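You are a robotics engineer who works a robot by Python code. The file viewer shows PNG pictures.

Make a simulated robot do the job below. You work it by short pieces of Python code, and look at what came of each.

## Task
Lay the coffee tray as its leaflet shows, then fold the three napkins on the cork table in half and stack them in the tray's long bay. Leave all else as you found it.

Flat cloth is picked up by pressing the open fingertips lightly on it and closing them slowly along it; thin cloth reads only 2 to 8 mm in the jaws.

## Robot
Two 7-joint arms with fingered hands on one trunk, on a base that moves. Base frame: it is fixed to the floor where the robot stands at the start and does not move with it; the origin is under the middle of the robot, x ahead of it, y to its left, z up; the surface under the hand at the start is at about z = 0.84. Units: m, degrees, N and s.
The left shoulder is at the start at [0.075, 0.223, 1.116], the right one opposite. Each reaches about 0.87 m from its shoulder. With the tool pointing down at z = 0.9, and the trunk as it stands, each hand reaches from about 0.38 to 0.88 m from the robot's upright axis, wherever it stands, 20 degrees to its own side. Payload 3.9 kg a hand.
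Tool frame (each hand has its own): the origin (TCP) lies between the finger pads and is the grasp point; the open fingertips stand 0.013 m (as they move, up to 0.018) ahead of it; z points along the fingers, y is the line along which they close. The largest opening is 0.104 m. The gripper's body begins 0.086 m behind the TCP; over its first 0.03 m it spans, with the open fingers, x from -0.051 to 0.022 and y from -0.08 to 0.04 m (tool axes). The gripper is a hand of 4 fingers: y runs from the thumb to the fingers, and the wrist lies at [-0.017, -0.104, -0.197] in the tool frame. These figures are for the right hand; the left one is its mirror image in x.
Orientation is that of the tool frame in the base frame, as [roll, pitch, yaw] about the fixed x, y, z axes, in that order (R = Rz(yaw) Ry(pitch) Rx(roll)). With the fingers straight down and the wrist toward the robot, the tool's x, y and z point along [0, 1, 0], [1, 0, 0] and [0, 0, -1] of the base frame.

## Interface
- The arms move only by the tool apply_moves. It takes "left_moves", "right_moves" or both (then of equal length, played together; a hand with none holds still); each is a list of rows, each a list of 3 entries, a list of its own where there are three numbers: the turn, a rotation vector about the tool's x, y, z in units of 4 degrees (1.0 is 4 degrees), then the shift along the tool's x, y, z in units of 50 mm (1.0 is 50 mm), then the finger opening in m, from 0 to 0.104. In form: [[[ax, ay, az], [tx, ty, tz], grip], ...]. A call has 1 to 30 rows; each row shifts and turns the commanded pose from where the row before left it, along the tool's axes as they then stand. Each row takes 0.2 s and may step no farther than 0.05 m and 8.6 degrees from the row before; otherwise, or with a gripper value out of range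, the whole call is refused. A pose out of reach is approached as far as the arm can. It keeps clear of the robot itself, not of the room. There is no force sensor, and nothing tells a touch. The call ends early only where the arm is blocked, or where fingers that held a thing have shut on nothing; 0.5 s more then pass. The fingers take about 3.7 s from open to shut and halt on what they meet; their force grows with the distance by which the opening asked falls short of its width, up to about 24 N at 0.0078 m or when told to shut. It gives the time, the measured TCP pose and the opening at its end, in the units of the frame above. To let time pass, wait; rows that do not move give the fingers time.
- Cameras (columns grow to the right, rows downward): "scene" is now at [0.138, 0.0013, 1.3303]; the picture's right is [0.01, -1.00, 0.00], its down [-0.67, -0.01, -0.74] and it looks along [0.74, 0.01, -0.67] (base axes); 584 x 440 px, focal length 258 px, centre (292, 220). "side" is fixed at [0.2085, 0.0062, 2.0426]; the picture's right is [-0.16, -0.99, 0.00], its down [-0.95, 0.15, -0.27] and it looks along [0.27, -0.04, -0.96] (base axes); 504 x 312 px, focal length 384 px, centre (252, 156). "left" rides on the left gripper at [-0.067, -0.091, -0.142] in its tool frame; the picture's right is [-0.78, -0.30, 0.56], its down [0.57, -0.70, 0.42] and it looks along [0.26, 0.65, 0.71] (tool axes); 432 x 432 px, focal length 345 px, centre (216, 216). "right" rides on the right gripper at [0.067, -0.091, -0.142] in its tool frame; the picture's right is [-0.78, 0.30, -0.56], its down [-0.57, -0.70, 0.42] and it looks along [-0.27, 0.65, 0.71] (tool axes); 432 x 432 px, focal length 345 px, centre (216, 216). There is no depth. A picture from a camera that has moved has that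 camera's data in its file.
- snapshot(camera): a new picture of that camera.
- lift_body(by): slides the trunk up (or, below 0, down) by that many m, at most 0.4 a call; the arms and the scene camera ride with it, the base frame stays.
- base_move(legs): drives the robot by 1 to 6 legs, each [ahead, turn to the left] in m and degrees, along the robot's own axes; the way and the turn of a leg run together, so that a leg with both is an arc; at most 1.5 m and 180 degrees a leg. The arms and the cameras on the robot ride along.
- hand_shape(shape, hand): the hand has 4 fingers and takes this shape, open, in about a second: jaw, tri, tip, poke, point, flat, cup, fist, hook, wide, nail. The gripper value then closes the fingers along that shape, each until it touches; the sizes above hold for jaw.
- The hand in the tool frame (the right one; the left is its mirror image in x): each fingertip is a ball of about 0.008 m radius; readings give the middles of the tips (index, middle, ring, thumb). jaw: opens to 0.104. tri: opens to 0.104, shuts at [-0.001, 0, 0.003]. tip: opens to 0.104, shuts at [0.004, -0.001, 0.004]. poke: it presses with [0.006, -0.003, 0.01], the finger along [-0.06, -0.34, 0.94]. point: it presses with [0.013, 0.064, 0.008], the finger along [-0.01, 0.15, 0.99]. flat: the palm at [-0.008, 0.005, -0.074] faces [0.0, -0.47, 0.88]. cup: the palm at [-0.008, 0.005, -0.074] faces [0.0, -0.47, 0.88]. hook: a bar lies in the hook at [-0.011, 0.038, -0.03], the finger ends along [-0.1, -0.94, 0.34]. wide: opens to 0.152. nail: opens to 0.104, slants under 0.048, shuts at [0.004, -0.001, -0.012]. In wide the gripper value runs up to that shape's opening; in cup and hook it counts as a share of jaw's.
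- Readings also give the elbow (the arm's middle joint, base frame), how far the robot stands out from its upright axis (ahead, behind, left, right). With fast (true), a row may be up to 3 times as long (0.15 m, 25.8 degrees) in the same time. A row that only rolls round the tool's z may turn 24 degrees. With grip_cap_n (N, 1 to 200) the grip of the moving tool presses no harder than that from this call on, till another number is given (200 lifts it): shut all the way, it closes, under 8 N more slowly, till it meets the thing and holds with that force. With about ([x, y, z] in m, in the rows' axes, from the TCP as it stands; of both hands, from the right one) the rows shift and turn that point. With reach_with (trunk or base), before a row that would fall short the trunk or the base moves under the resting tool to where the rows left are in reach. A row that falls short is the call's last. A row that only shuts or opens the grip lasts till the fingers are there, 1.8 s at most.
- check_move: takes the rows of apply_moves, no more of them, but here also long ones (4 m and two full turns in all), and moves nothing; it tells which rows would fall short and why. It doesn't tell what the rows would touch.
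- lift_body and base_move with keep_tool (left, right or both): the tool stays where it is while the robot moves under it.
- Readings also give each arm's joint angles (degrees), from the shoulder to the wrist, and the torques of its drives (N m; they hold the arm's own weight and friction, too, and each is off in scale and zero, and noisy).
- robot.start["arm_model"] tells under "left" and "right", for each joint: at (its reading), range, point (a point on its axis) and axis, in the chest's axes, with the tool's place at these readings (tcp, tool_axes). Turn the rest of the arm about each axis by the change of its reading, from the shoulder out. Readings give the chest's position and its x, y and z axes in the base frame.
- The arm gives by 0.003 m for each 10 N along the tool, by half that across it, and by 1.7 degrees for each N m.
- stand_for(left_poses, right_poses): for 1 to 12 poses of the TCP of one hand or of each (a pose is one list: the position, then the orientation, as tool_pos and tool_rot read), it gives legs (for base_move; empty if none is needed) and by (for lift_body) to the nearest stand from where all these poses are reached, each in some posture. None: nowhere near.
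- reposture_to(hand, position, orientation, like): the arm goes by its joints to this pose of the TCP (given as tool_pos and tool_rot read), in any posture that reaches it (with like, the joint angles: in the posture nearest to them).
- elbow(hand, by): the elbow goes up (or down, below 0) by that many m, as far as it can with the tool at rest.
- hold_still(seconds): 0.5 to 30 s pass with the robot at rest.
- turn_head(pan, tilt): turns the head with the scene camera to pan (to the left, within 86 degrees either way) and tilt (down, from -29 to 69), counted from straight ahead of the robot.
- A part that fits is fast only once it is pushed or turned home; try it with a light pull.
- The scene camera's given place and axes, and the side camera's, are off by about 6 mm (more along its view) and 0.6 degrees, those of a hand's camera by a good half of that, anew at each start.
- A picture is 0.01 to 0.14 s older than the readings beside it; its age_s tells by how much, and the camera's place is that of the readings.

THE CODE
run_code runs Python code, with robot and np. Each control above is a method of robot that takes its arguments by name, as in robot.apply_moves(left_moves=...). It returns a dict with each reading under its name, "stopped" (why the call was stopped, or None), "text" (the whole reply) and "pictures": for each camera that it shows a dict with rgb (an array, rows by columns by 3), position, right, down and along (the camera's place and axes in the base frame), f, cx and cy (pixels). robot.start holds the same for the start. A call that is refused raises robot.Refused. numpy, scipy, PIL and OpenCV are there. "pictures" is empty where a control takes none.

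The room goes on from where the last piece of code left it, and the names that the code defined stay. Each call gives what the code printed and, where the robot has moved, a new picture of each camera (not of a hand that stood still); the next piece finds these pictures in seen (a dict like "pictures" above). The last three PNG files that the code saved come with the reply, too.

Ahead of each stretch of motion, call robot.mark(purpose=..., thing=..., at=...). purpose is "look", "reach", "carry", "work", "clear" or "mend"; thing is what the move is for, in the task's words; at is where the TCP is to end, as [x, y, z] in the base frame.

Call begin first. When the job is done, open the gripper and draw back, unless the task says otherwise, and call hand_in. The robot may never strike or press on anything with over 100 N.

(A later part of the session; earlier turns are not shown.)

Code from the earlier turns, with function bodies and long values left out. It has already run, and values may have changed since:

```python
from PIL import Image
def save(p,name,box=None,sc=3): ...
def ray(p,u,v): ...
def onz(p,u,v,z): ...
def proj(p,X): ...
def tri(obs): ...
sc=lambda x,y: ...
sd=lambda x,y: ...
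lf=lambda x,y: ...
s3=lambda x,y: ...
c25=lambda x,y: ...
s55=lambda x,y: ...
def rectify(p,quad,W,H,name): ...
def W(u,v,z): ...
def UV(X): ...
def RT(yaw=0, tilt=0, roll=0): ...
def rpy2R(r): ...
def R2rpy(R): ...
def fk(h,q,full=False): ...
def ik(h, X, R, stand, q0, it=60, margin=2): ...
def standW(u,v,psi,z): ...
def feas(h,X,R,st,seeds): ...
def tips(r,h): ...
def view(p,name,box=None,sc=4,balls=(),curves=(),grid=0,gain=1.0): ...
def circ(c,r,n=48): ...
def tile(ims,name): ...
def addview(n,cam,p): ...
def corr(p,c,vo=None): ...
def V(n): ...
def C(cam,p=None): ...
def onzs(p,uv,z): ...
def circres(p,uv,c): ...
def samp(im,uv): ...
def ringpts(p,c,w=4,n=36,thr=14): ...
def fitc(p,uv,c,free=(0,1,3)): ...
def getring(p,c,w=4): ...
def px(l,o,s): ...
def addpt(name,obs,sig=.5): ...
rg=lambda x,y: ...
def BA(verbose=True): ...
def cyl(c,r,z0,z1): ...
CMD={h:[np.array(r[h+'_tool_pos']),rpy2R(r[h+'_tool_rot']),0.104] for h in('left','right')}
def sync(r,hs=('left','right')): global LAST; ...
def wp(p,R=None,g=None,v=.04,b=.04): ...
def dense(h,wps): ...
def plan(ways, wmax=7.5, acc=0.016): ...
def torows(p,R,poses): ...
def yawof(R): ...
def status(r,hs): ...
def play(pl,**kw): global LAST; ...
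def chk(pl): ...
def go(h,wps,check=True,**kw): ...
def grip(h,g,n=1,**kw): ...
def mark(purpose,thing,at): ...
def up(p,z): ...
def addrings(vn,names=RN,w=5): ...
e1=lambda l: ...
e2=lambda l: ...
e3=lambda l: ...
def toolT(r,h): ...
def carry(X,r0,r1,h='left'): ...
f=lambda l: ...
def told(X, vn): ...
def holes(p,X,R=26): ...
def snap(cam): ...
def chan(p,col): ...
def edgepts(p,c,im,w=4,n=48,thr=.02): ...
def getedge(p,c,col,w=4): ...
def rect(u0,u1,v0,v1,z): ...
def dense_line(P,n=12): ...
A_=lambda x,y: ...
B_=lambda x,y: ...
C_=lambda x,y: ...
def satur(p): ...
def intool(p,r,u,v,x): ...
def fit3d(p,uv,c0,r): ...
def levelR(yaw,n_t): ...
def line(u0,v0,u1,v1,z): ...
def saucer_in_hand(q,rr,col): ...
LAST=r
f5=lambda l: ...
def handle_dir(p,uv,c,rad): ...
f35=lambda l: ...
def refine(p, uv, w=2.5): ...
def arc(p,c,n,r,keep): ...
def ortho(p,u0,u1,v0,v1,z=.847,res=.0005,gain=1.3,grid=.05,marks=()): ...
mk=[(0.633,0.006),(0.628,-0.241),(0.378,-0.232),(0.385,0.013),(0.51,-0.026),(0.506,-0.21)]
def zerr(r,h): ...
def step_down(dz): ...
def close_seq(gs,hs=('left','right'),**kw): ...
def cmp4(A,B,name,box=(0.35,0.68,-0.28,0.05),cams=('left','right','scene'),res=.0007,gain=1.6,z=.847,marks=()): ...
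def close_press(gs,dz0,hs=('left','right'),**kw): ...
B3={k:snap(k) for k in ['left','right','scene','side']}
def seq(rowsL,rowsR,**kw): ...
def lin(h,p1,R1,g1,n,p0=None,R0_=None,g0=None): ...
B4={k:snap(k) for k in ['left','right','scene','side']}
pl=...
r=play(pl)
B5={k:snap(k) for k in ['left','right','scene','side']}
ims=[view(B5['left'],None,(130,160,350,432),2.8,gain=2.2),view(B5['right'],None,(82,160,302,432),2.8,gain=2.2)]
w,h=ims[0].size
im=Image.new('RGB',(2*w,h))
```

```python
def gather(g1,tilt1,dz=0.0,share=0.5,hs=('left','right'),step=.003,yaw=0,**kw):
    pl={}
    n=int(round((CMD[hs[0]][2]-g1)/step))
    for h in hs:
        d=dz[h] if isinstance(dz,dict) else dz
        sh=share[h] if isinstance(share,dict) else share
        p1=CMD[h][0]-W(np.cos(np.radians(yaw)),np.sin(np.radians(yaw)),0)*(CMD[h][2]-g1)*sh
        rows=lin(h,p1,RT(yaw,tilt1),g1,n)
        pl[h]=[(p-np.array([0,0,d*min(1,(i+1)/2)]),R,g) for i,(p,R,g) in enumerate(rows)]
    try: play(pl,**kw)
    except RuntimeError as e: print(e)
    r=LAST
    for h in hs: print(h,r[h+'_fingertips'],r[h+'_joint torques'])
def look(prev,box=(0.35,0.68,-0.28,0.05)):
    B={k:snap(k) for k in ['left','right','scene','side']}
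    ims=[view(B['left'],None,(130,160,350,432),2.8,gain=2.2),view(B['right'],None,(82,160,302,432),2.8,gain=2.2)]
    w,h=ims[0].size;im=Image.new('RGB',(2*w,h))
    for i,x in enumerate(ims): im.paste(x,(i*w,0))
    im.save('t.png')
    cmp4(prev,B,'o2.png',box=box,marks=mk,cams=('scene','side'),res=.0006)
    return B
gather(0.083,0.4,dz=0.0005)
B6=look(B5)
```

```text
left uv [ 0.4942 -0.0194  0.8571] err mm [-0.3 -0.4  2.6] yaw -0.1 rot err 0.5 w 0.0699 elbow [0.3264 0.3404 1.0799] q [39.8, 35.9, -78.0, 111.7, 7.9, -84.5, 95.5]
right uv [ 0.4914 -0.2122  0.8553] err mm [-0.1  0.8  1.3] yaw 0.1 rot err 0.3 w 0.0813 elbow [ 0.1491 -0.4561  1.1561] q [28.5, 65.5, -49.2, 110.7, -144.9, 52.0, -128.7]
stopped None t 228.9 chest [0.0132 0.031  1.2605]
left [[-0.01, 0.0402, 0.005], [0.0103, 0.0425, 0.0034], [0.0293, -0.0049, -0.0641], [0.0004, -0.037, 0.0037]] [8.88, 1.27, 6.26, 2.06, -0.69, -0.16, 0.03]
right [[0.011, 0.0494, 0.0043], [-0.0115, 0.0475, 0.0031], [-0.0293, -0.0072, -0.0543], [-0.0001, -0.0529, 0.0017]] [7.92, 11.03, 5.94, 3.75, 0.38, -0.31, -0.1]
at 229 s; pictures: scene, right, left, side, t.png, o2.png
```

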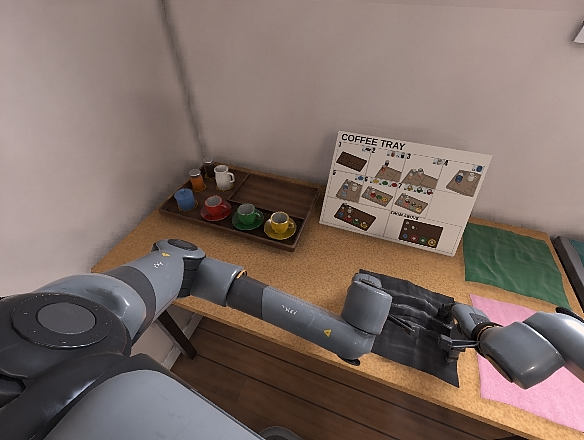

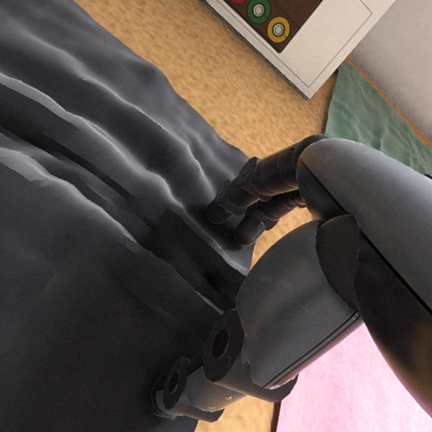

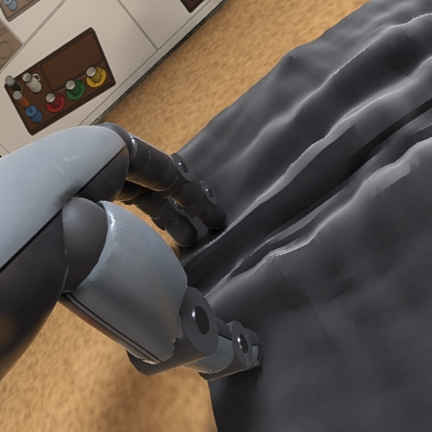

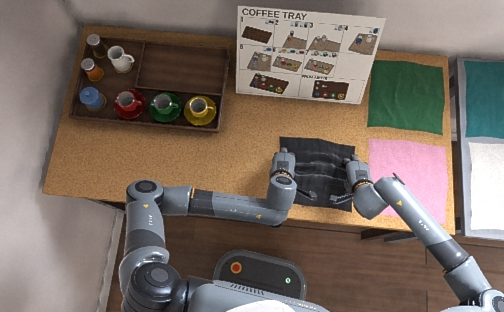

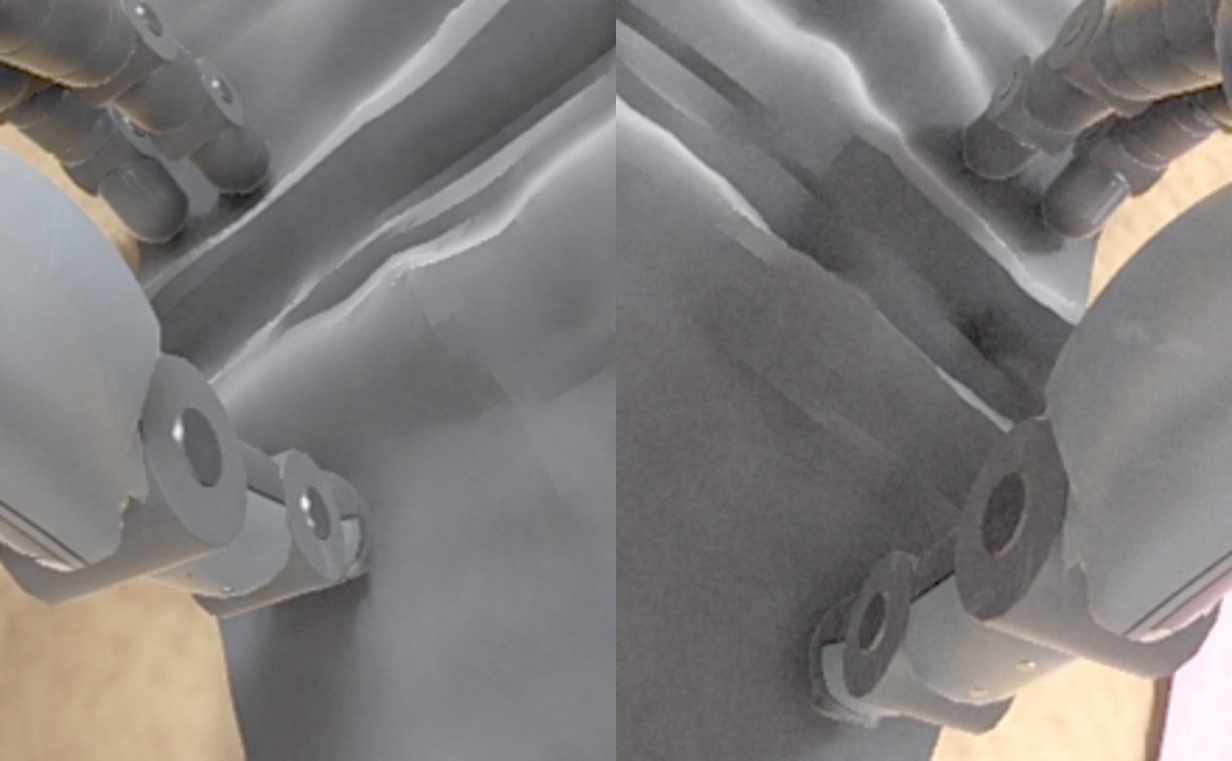

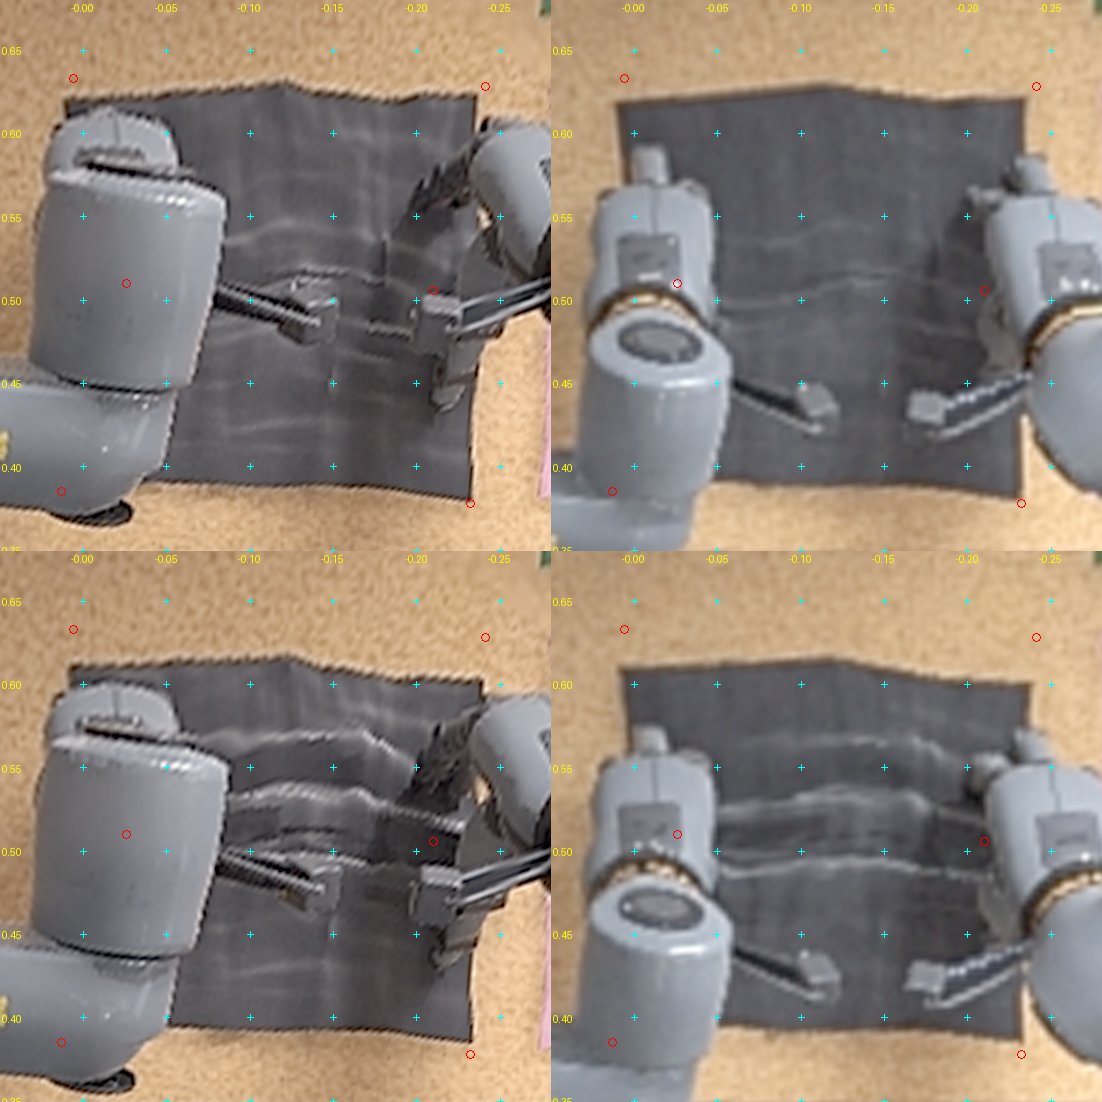

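```python
CMD['left'][2]=0.071
pl={}
for h,g1,dz,du in (('left',0.047,-0.0012,-0.008),('right',0.05,-0.0003,-0.012)):
    rows=lin(h,CMD[h][0]+W(du,0,0),RT(0,0),g1,11 if h=='right' else 11)
    pl[h]=[(p-np.array([0,0,dz*min(1,(i+1)/2)]),R,g) for i,(p,R,g) in enumerate(rows)]
try: play(pl)
except RuntimeError as e: print(e)
for h in pl: print(h,LAST[h+'_fingertips'],LAST[h+'_joint torques'])
B7=look(B6)
```

```text
left uv [ 0.4888 -0.0186  0.8567] err mm [2.3 0.4 1. ] yaw 0.0 rot err 0.2 w 0.0479 elbow [0.3241 0.3408 1.078 ] q [39.2, 35.9, -78.3, 112.6, 7.3, -85.4, 95.8]
right uv [ 0.4811 -0.2128  0.8549] err mm [1.6 0.2 0.6] yaw 0.2 rot err 0.3 w 0.0349 elbow [ 0.1431 -0.4595  1.159 ] q [27.5, 66.9, -49.1, 112.8, -145.3, 52.3, -127.6]
stopped None t 231.7 chest [0.015  0.0312 1.2605]
left [[-0.0102, 0.0308, 0.0034], [0.0107, 0.0327, 0.0043], [0.0297, -0.0072, -0.0545], [0.0003, -0.0335, 0.0028]] [8.64, 0.44, 6.53, 4.26, -0.62, 0.03, -0.07]
right [[0.0093, 0.025, 0.003], [-0.0112, 0.0225, 0.002], [-0.0309, -0.0066, -0.0589], [0.0011, -0.014, -0.0005]] [7.74, 10.35, 4.99, 4.06, 0.59, 0.04, -0.17]
at 232 s; pictures: scene, right, left, side, t.png, o2.png
```

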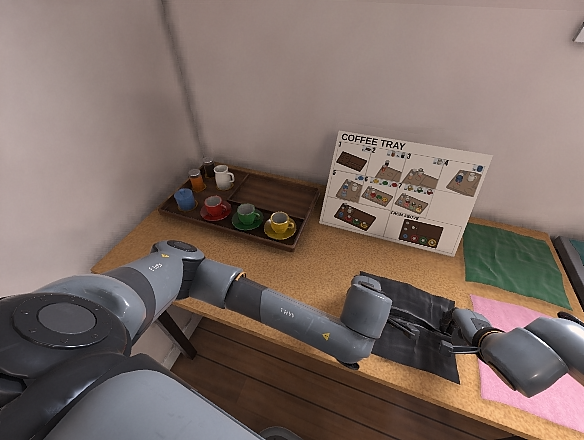

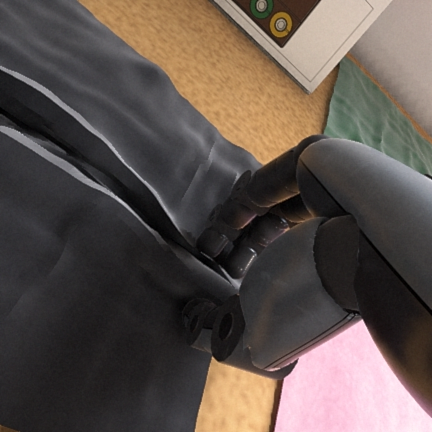

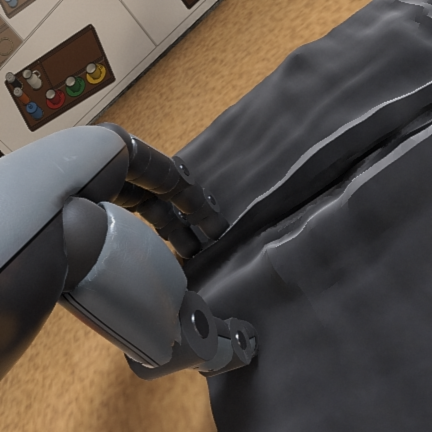

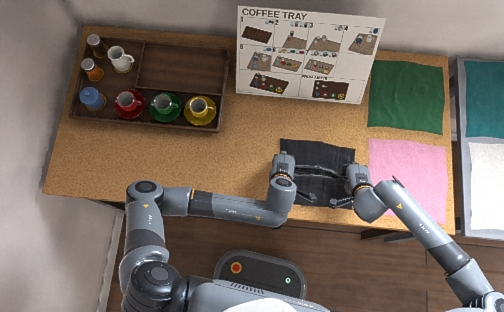

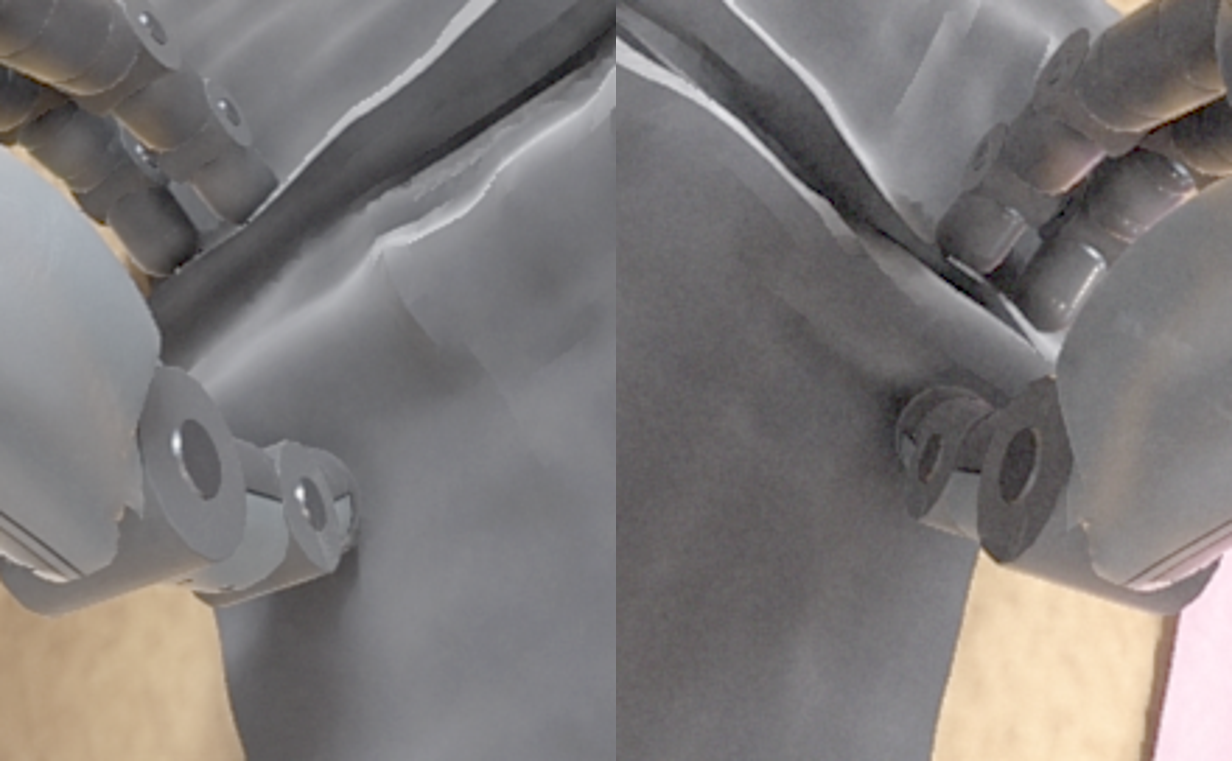

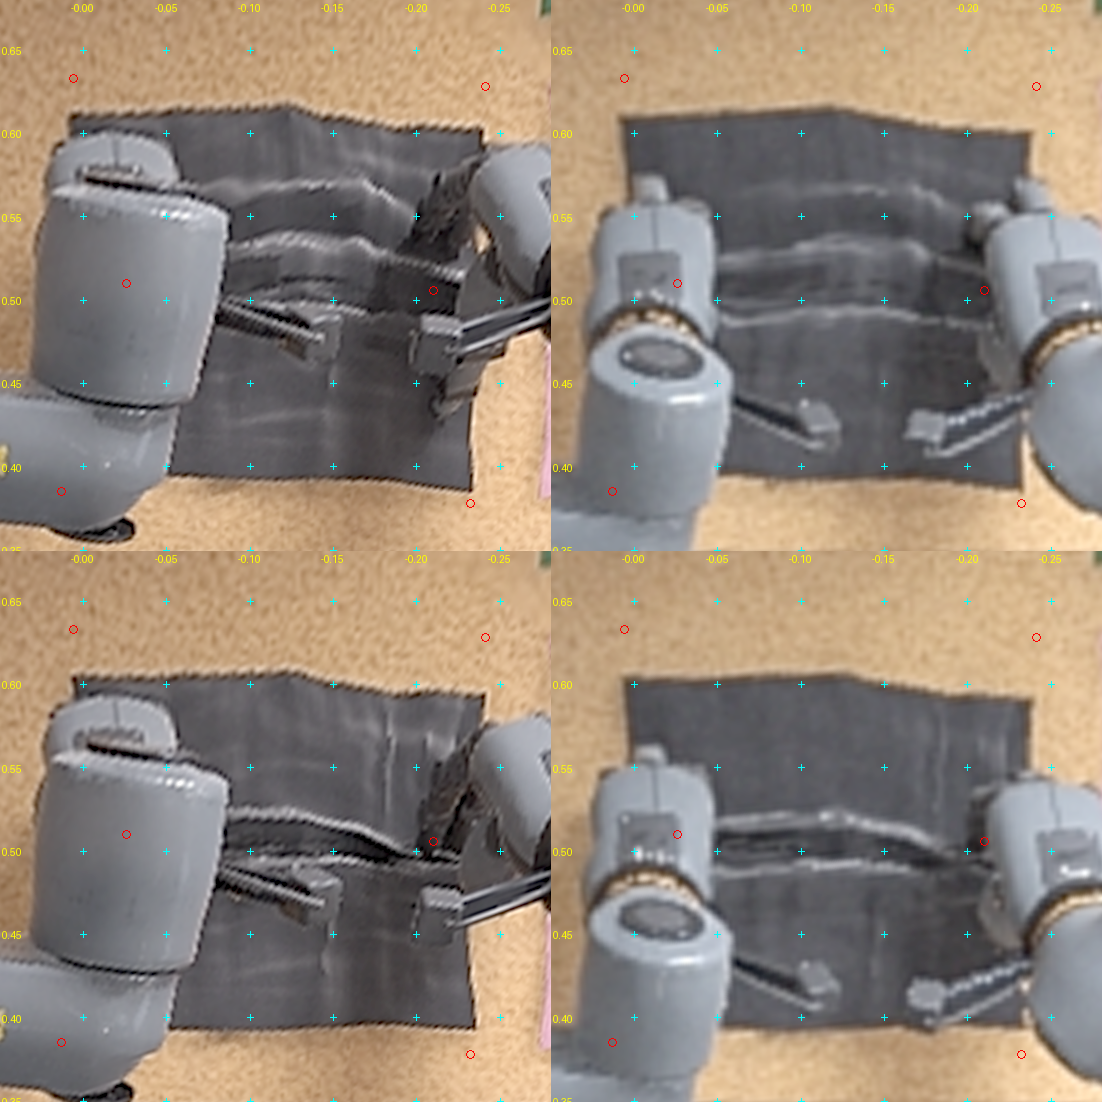

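```python
pl={}
for h,g0,du,dz in (('left',0.047,0.008,0.0),('right',0.036,0.011,0.0003)):
    rows=lin(h,CMD[h][0]+W(du,0,0)-[0,0,dz],RT(0,0),0.014,10,g0=g0)
    p=rows[-1][0]
    pl[h]=rows+[(p-[0,0,.00006*(i+1)],rows[-1][1],0.0) for i in range(5)]
try: play(pl)
except RuntimeError as e: print(e)
for h in pl: print(h,LAST[h+'_fingertips'],LAST[h+'_joint torques'])
B8=look(B7)
```

```text
left uv [ 0.4956 -0.0188  0.8562] err mm [1.1 0.2 0.8] yaw 0.0 rot err 0.4 w 0.0071 elbow [0.3289 0.34   1.082 ] q [40.4, 36.2, -78.4, 111.7, 8.6, -84.3, 95.9]
right uv [ 0.4916 -0.2121  0.8551] err mm [1.1 0.9 1.4] yaw 0.2 rot err 0.4 w 0.0059 elbow [ 0.1494 -0.4569  1.1561] q [28.8, 65.7, -49.4, 110.7, -144.3, 52.1, -128.9]
stopped None t 235.5 chest [0.0142 0.0312 1.26  ]
left [[-0.0082, 0.0118, 0.0027], [0.0113, 0.0064, 0.0009], [0.03, -0.0054, -0.0646], [-0.0024, -0.0025, -0.0007]] [9.85, 0.56, 6.61, 3.46, -0.87, -0.13, 0.0]
right [[0.0084, 0.0105, 0.003], [-0.011, 0.0088, 0.0029], [-0.0301, -0.0043, -0.0636], [0.0013, -0.0041, 0.0007]] [7.94, 11.72, 4.96, 3.19, 0.46, -0.06, -0.2]
at 236 s; pictures: scene, right, left, side, t.png, o2.png
```

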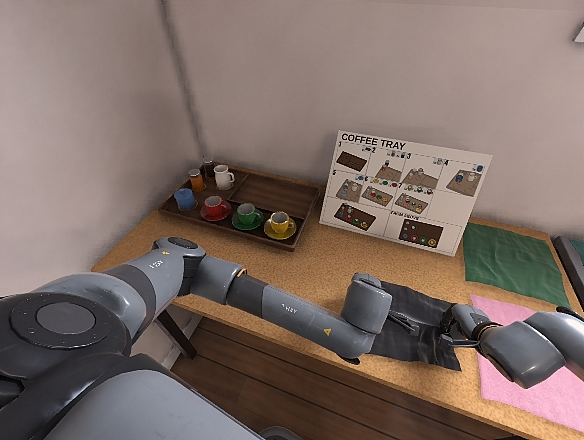

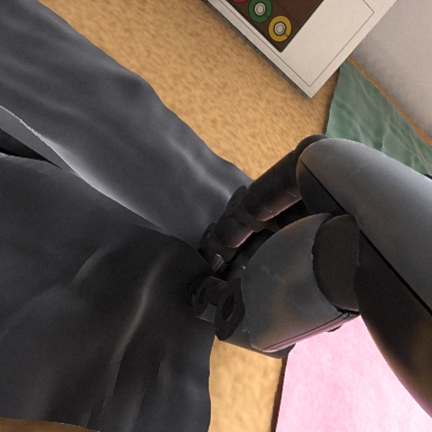

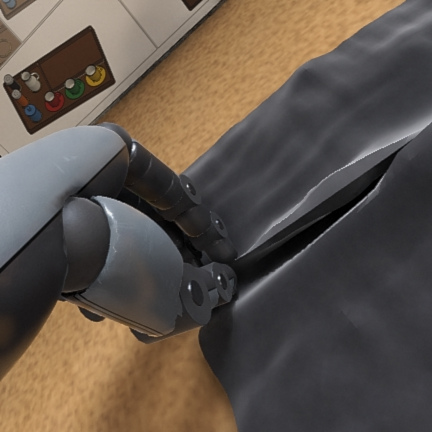

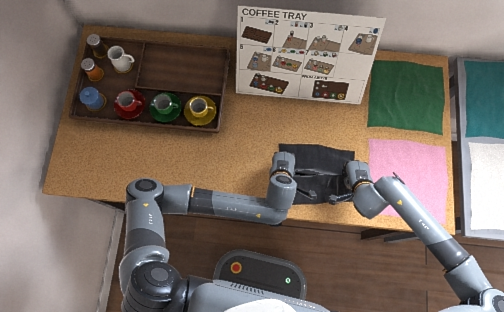

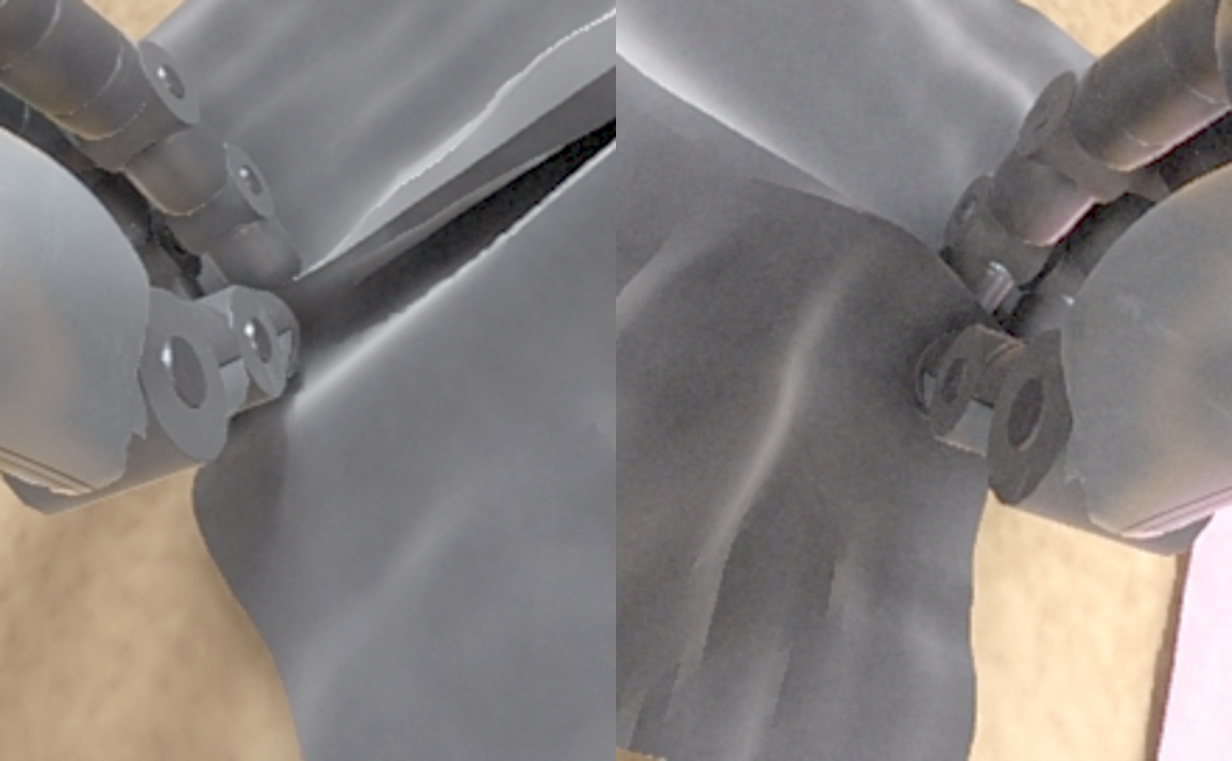

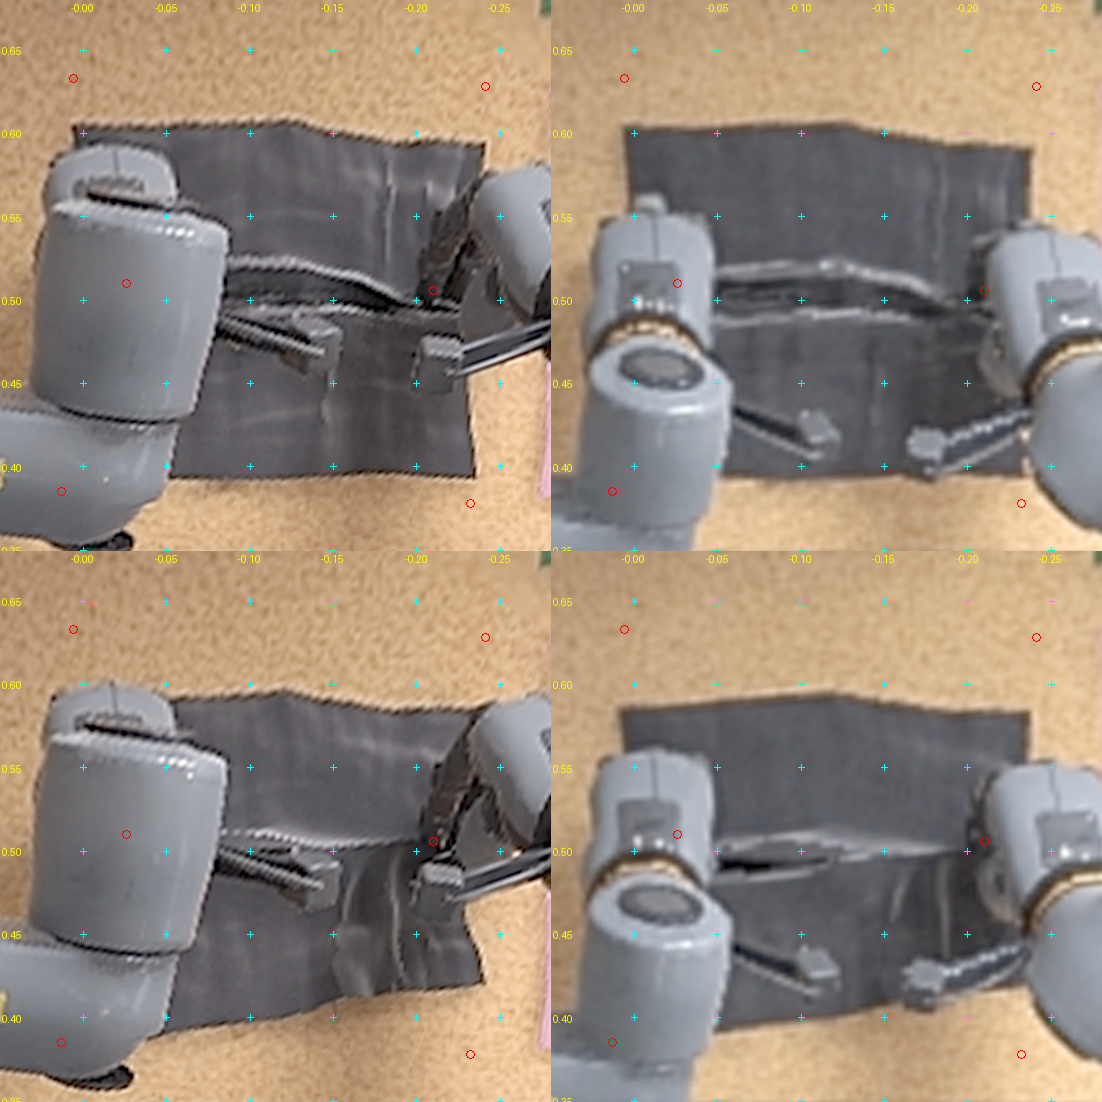

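```python
box=(0.37,0.63,-0.27,0.04)
ims=[]
for B in (B5,B6,B7,B8):
    ims.append([ortho(B[k],*box,z=.847,res=.0007,gain=2.0,grid=.02) for k in ('left','right','side')])
w,h=ims[0][0].size;im=Image.new('RGB',(3*w,4*h))
for i in range(4):
    for j in range(3): im.paste(ims[i][j],(j*w,i*h))
im.save('o.png')
for B in (B5,B6,B7,B8): print(UV(B['left']['position']),UV(B['right']['position']))
```

```text
[ 0.4132 -0.0842  0.9945] [ 0.4116 -0.1459  0.995 ]
[ 0.4036 -0.0846  0.9977] [ 0.4015 -0.1453  0.9961]
[ 0.3984 -0.0843  0.9972] [ 0.3922 -0.1457  0.9964]
[ 0.4057 -0.084   0.9972] [ 0.4024 -0.1456  0.9966]
at 236 s; pictures: o.png
```

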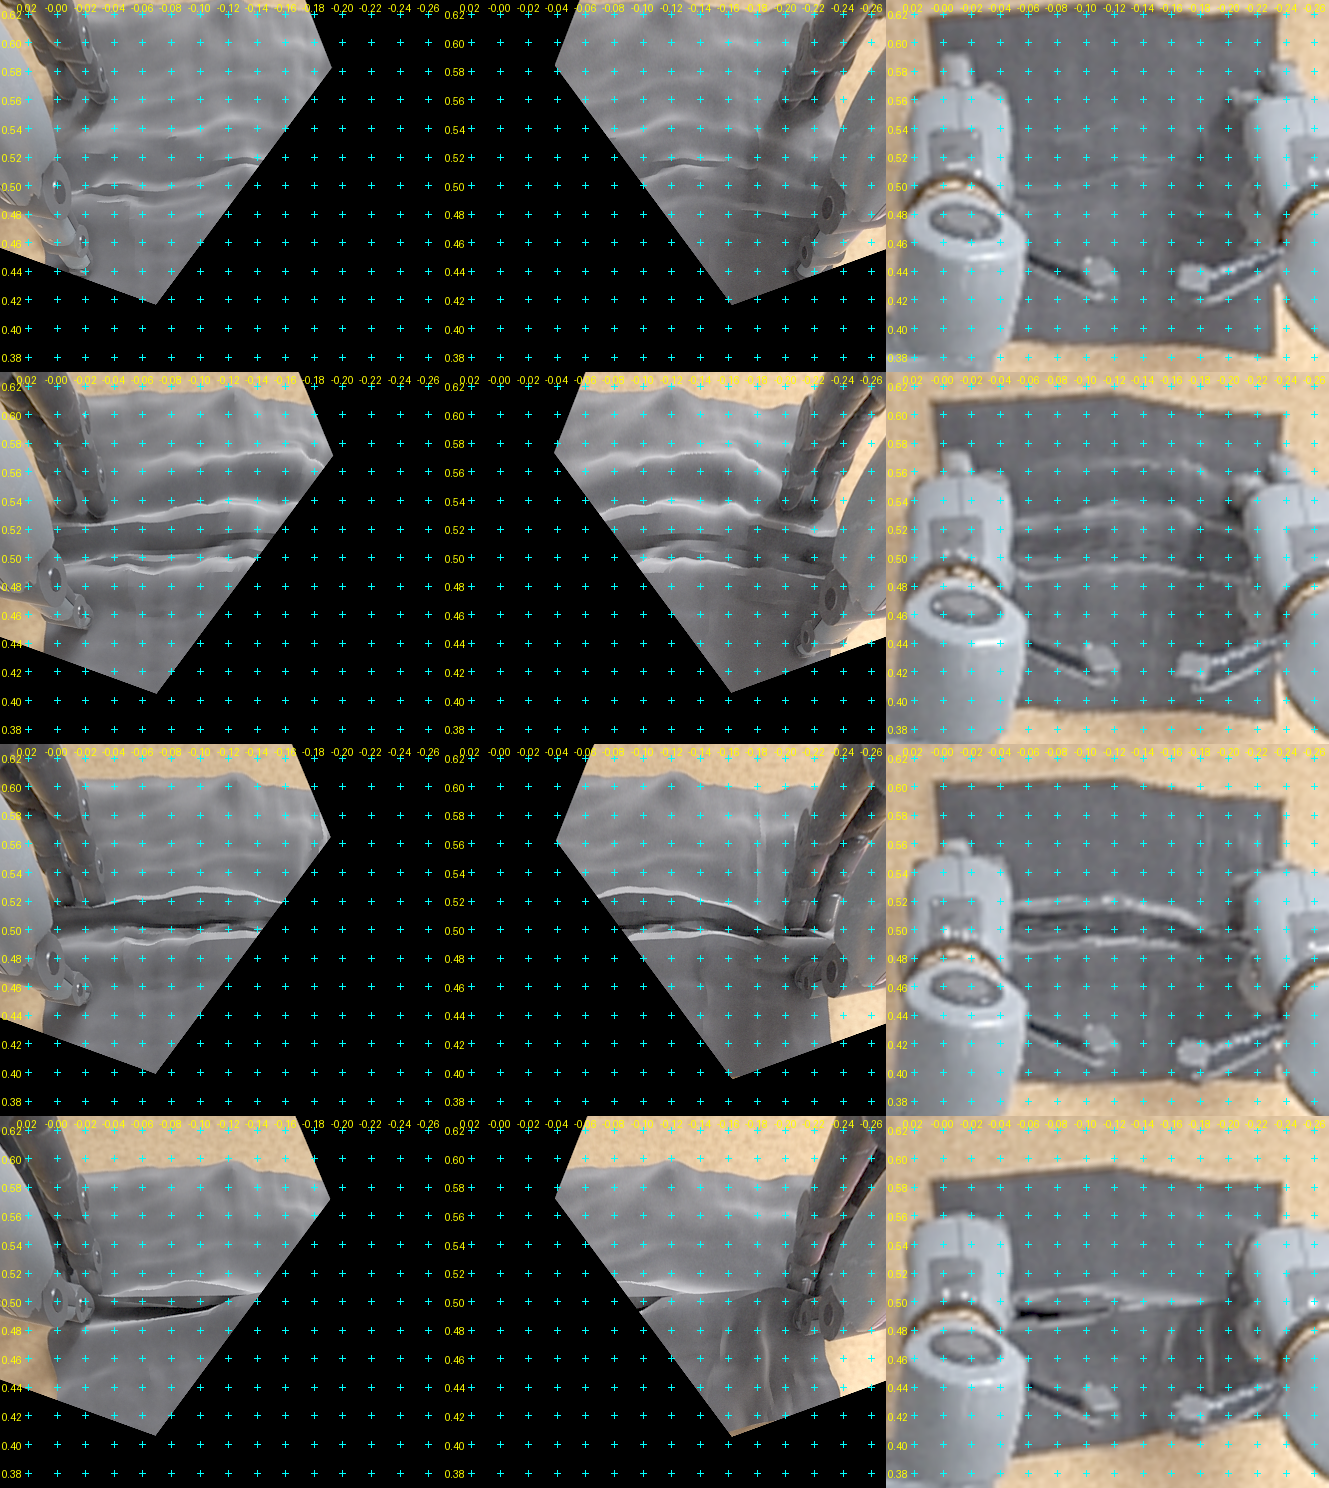

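```python
mark('mend','black napkin',W(0.578,-0.02,0.88))
pl={}
for h,(u,v) in {'left':(0.575,-0.020),'right':(0.575,-0.211)}.items():
    a=lin(h,CMD[h][0]+[0,0,.004],RT(0,0),0.045,6,g0=0.02)
    b=lin(h,up(a[-1][0],0.885),RT(0,0),0.045,2,a[-1][0],a[-1][1],0.045)
    c=lin(h,W(u,v,0.885),RT(0,0),0.045,4,b[-1][0],b[-1][1],0.045)
    pl[h]=a+b+c
if chk(pl): r=play(pl)
B9={k:snap(k) for k in ['left','right','scene','side']}
cmp4(B8,B9,'o.png',marks=mk,cams=('left','right','side'))
```

```text
left uv [ 0.5771 -0.0202  0.8832] err mm [ 2.1 -0.2 -1.8] yaw -0.0 rot err 0.3 w 0.0447 elbow [0.3532 0.3246 1.105 ] q [46.6, 35.0, -72.4, 102.2, 17.4, -78.9, 88.4]
right uv [ 0.576  -0.2101  0.8847] err mm [ 1.   0.9 -0.3] yaw 0.2 rot err 0.2 w 0.0451 elbow [ 0.2024 -0.4303  1.151 ] q [38.8, 57.1, -48.8, 95.4, -136.5, 53.9, -139.4]
stopped None t 239.9 chest [0.0147 0.0309 1.2608]
at 240 s; pictures: scene, right, left, side, o.png
```

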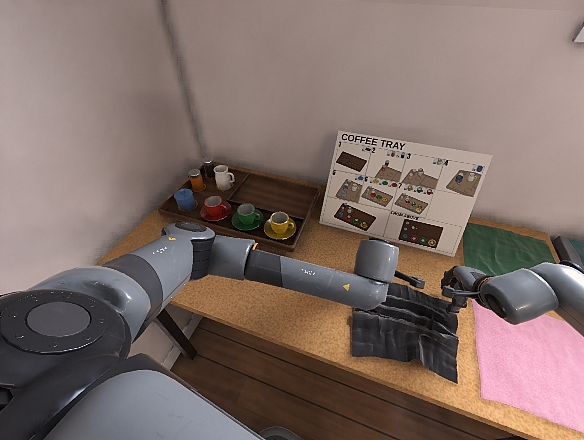

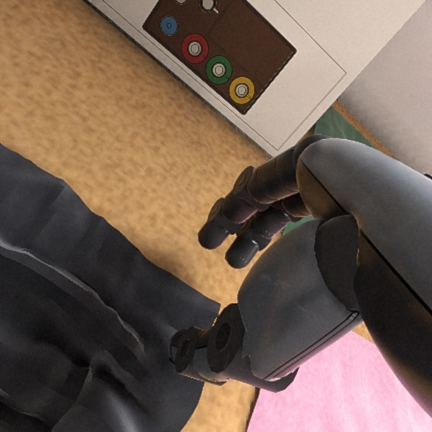

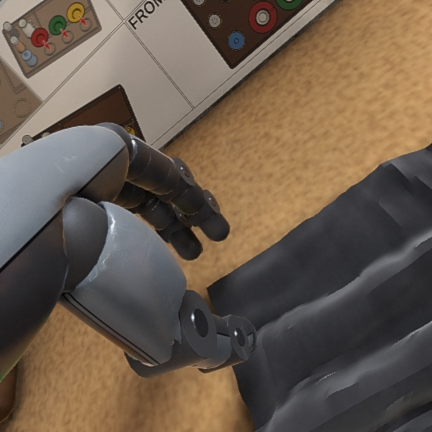

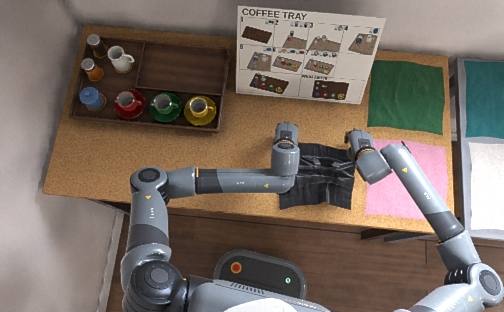

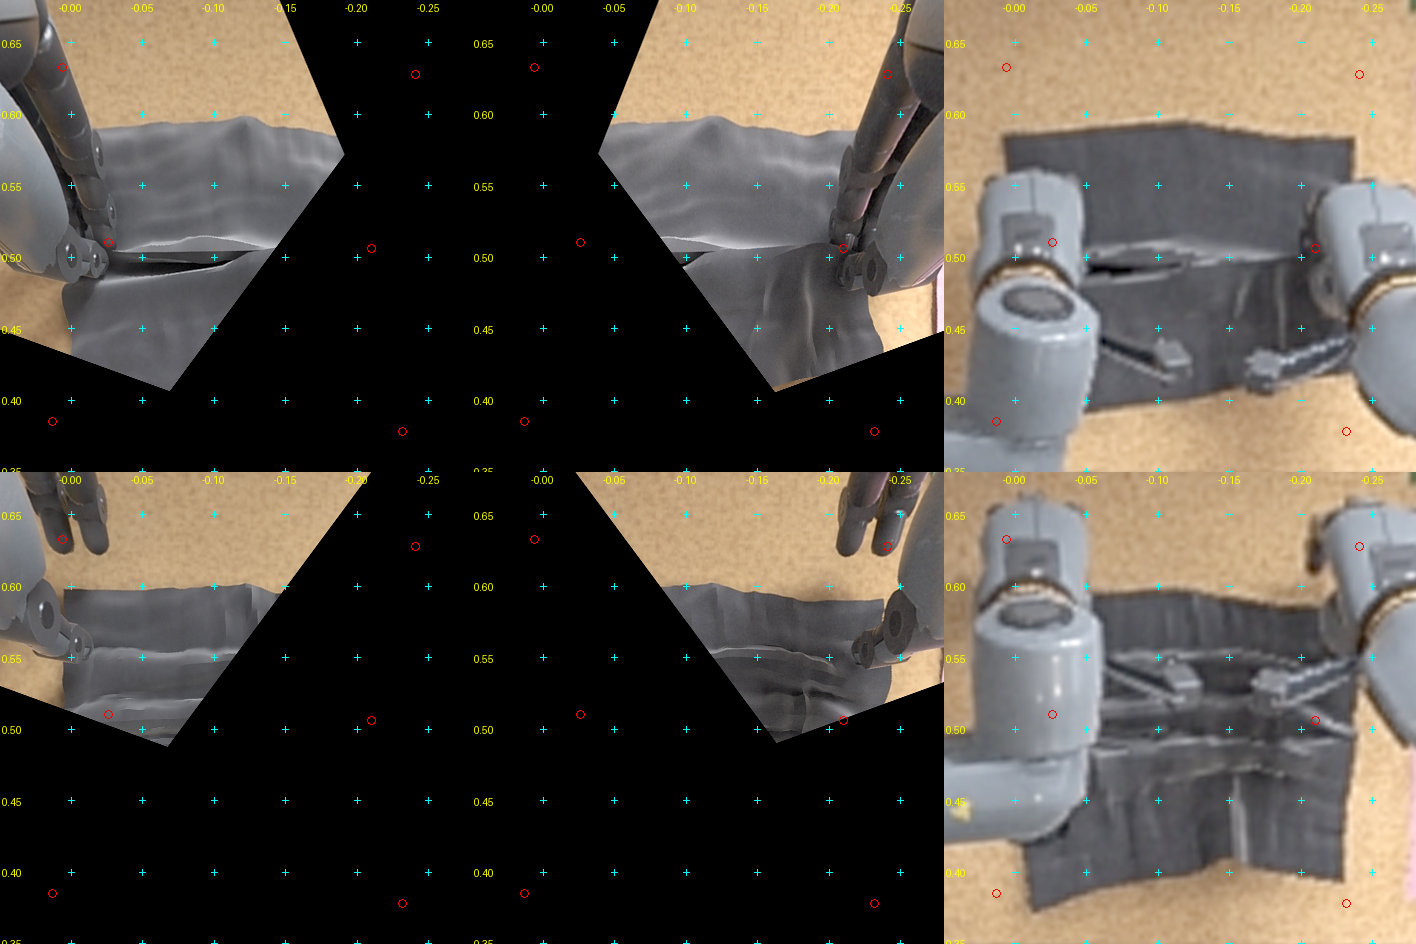

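```python
sync(LAST)
mark('reach','black napkin',W(0.570,-0.021,0.856))
pl=plan({'left':[wp(W(0.570,-0.021,0.868),RT(0,0),0.06,v=.012,b=.005),wp(W(0.570,-0.021,0.8562),RT(0,0),0.06,v=.006)],
         'right':[wp(W(0.563,-0.211,0.868),RT(0,0),0.06,v=.012,b=.005),wp(W(0.563,-0.211,0.8555),RT(0,0),0.06,v=.006)]})
r=play(pl)
for h in pl: print(h,LAST[h+'_fingertips'],LAST[h+'_joint torques'])
B10=look(B9)
```

```text
left uv [ 0.5691 -0.0206  0.8571] err mm [-0.9  0.4  0.9] yaw -0.0 rot err 0.4 w 0.0592 elbow [0.3471 0.3211 1.0938] q [44.8, 33.5, -74.5, 99.7, 14.1, -77.4, 89.8]
right uv [ 0.5631 -0.2112  0.8561] err mm [ 0.1 -0.2  0.6] yaw -0.3 rot err 0.3 w 0.0592 elbow [ 0.1942 -0.4307  1.141 ] q [36.2, 56.7, -50.1, 95.5, -139.9, 51.5, -137.0]
stopped None t 241.2 chest [0.0145 0.0312 1.2609]
left [[-0.0103, 0.0382, 0.0048], [0.0111, 0.0377, 0.0036], [0.0306, -0.0072, -0.0542], [-0.001, -0.0384, 0.0023]] [11.89, 1.34, 8.18, 3.44, -1.3, 0.0, 0.04]
right [[0.0094, 0.0367, 0.0041], [-0.0105, 0.0367, 0.0048], [-0.0301, -0.0069, -0.0532], [-0.0001, -0.0392, 0.0025]] [10.33, 9.95, 6.71, 3.99, 0.5, -0.42, -0.04]
at 241 s; pictures: scene, right, left, side, t.png, o2.png
```

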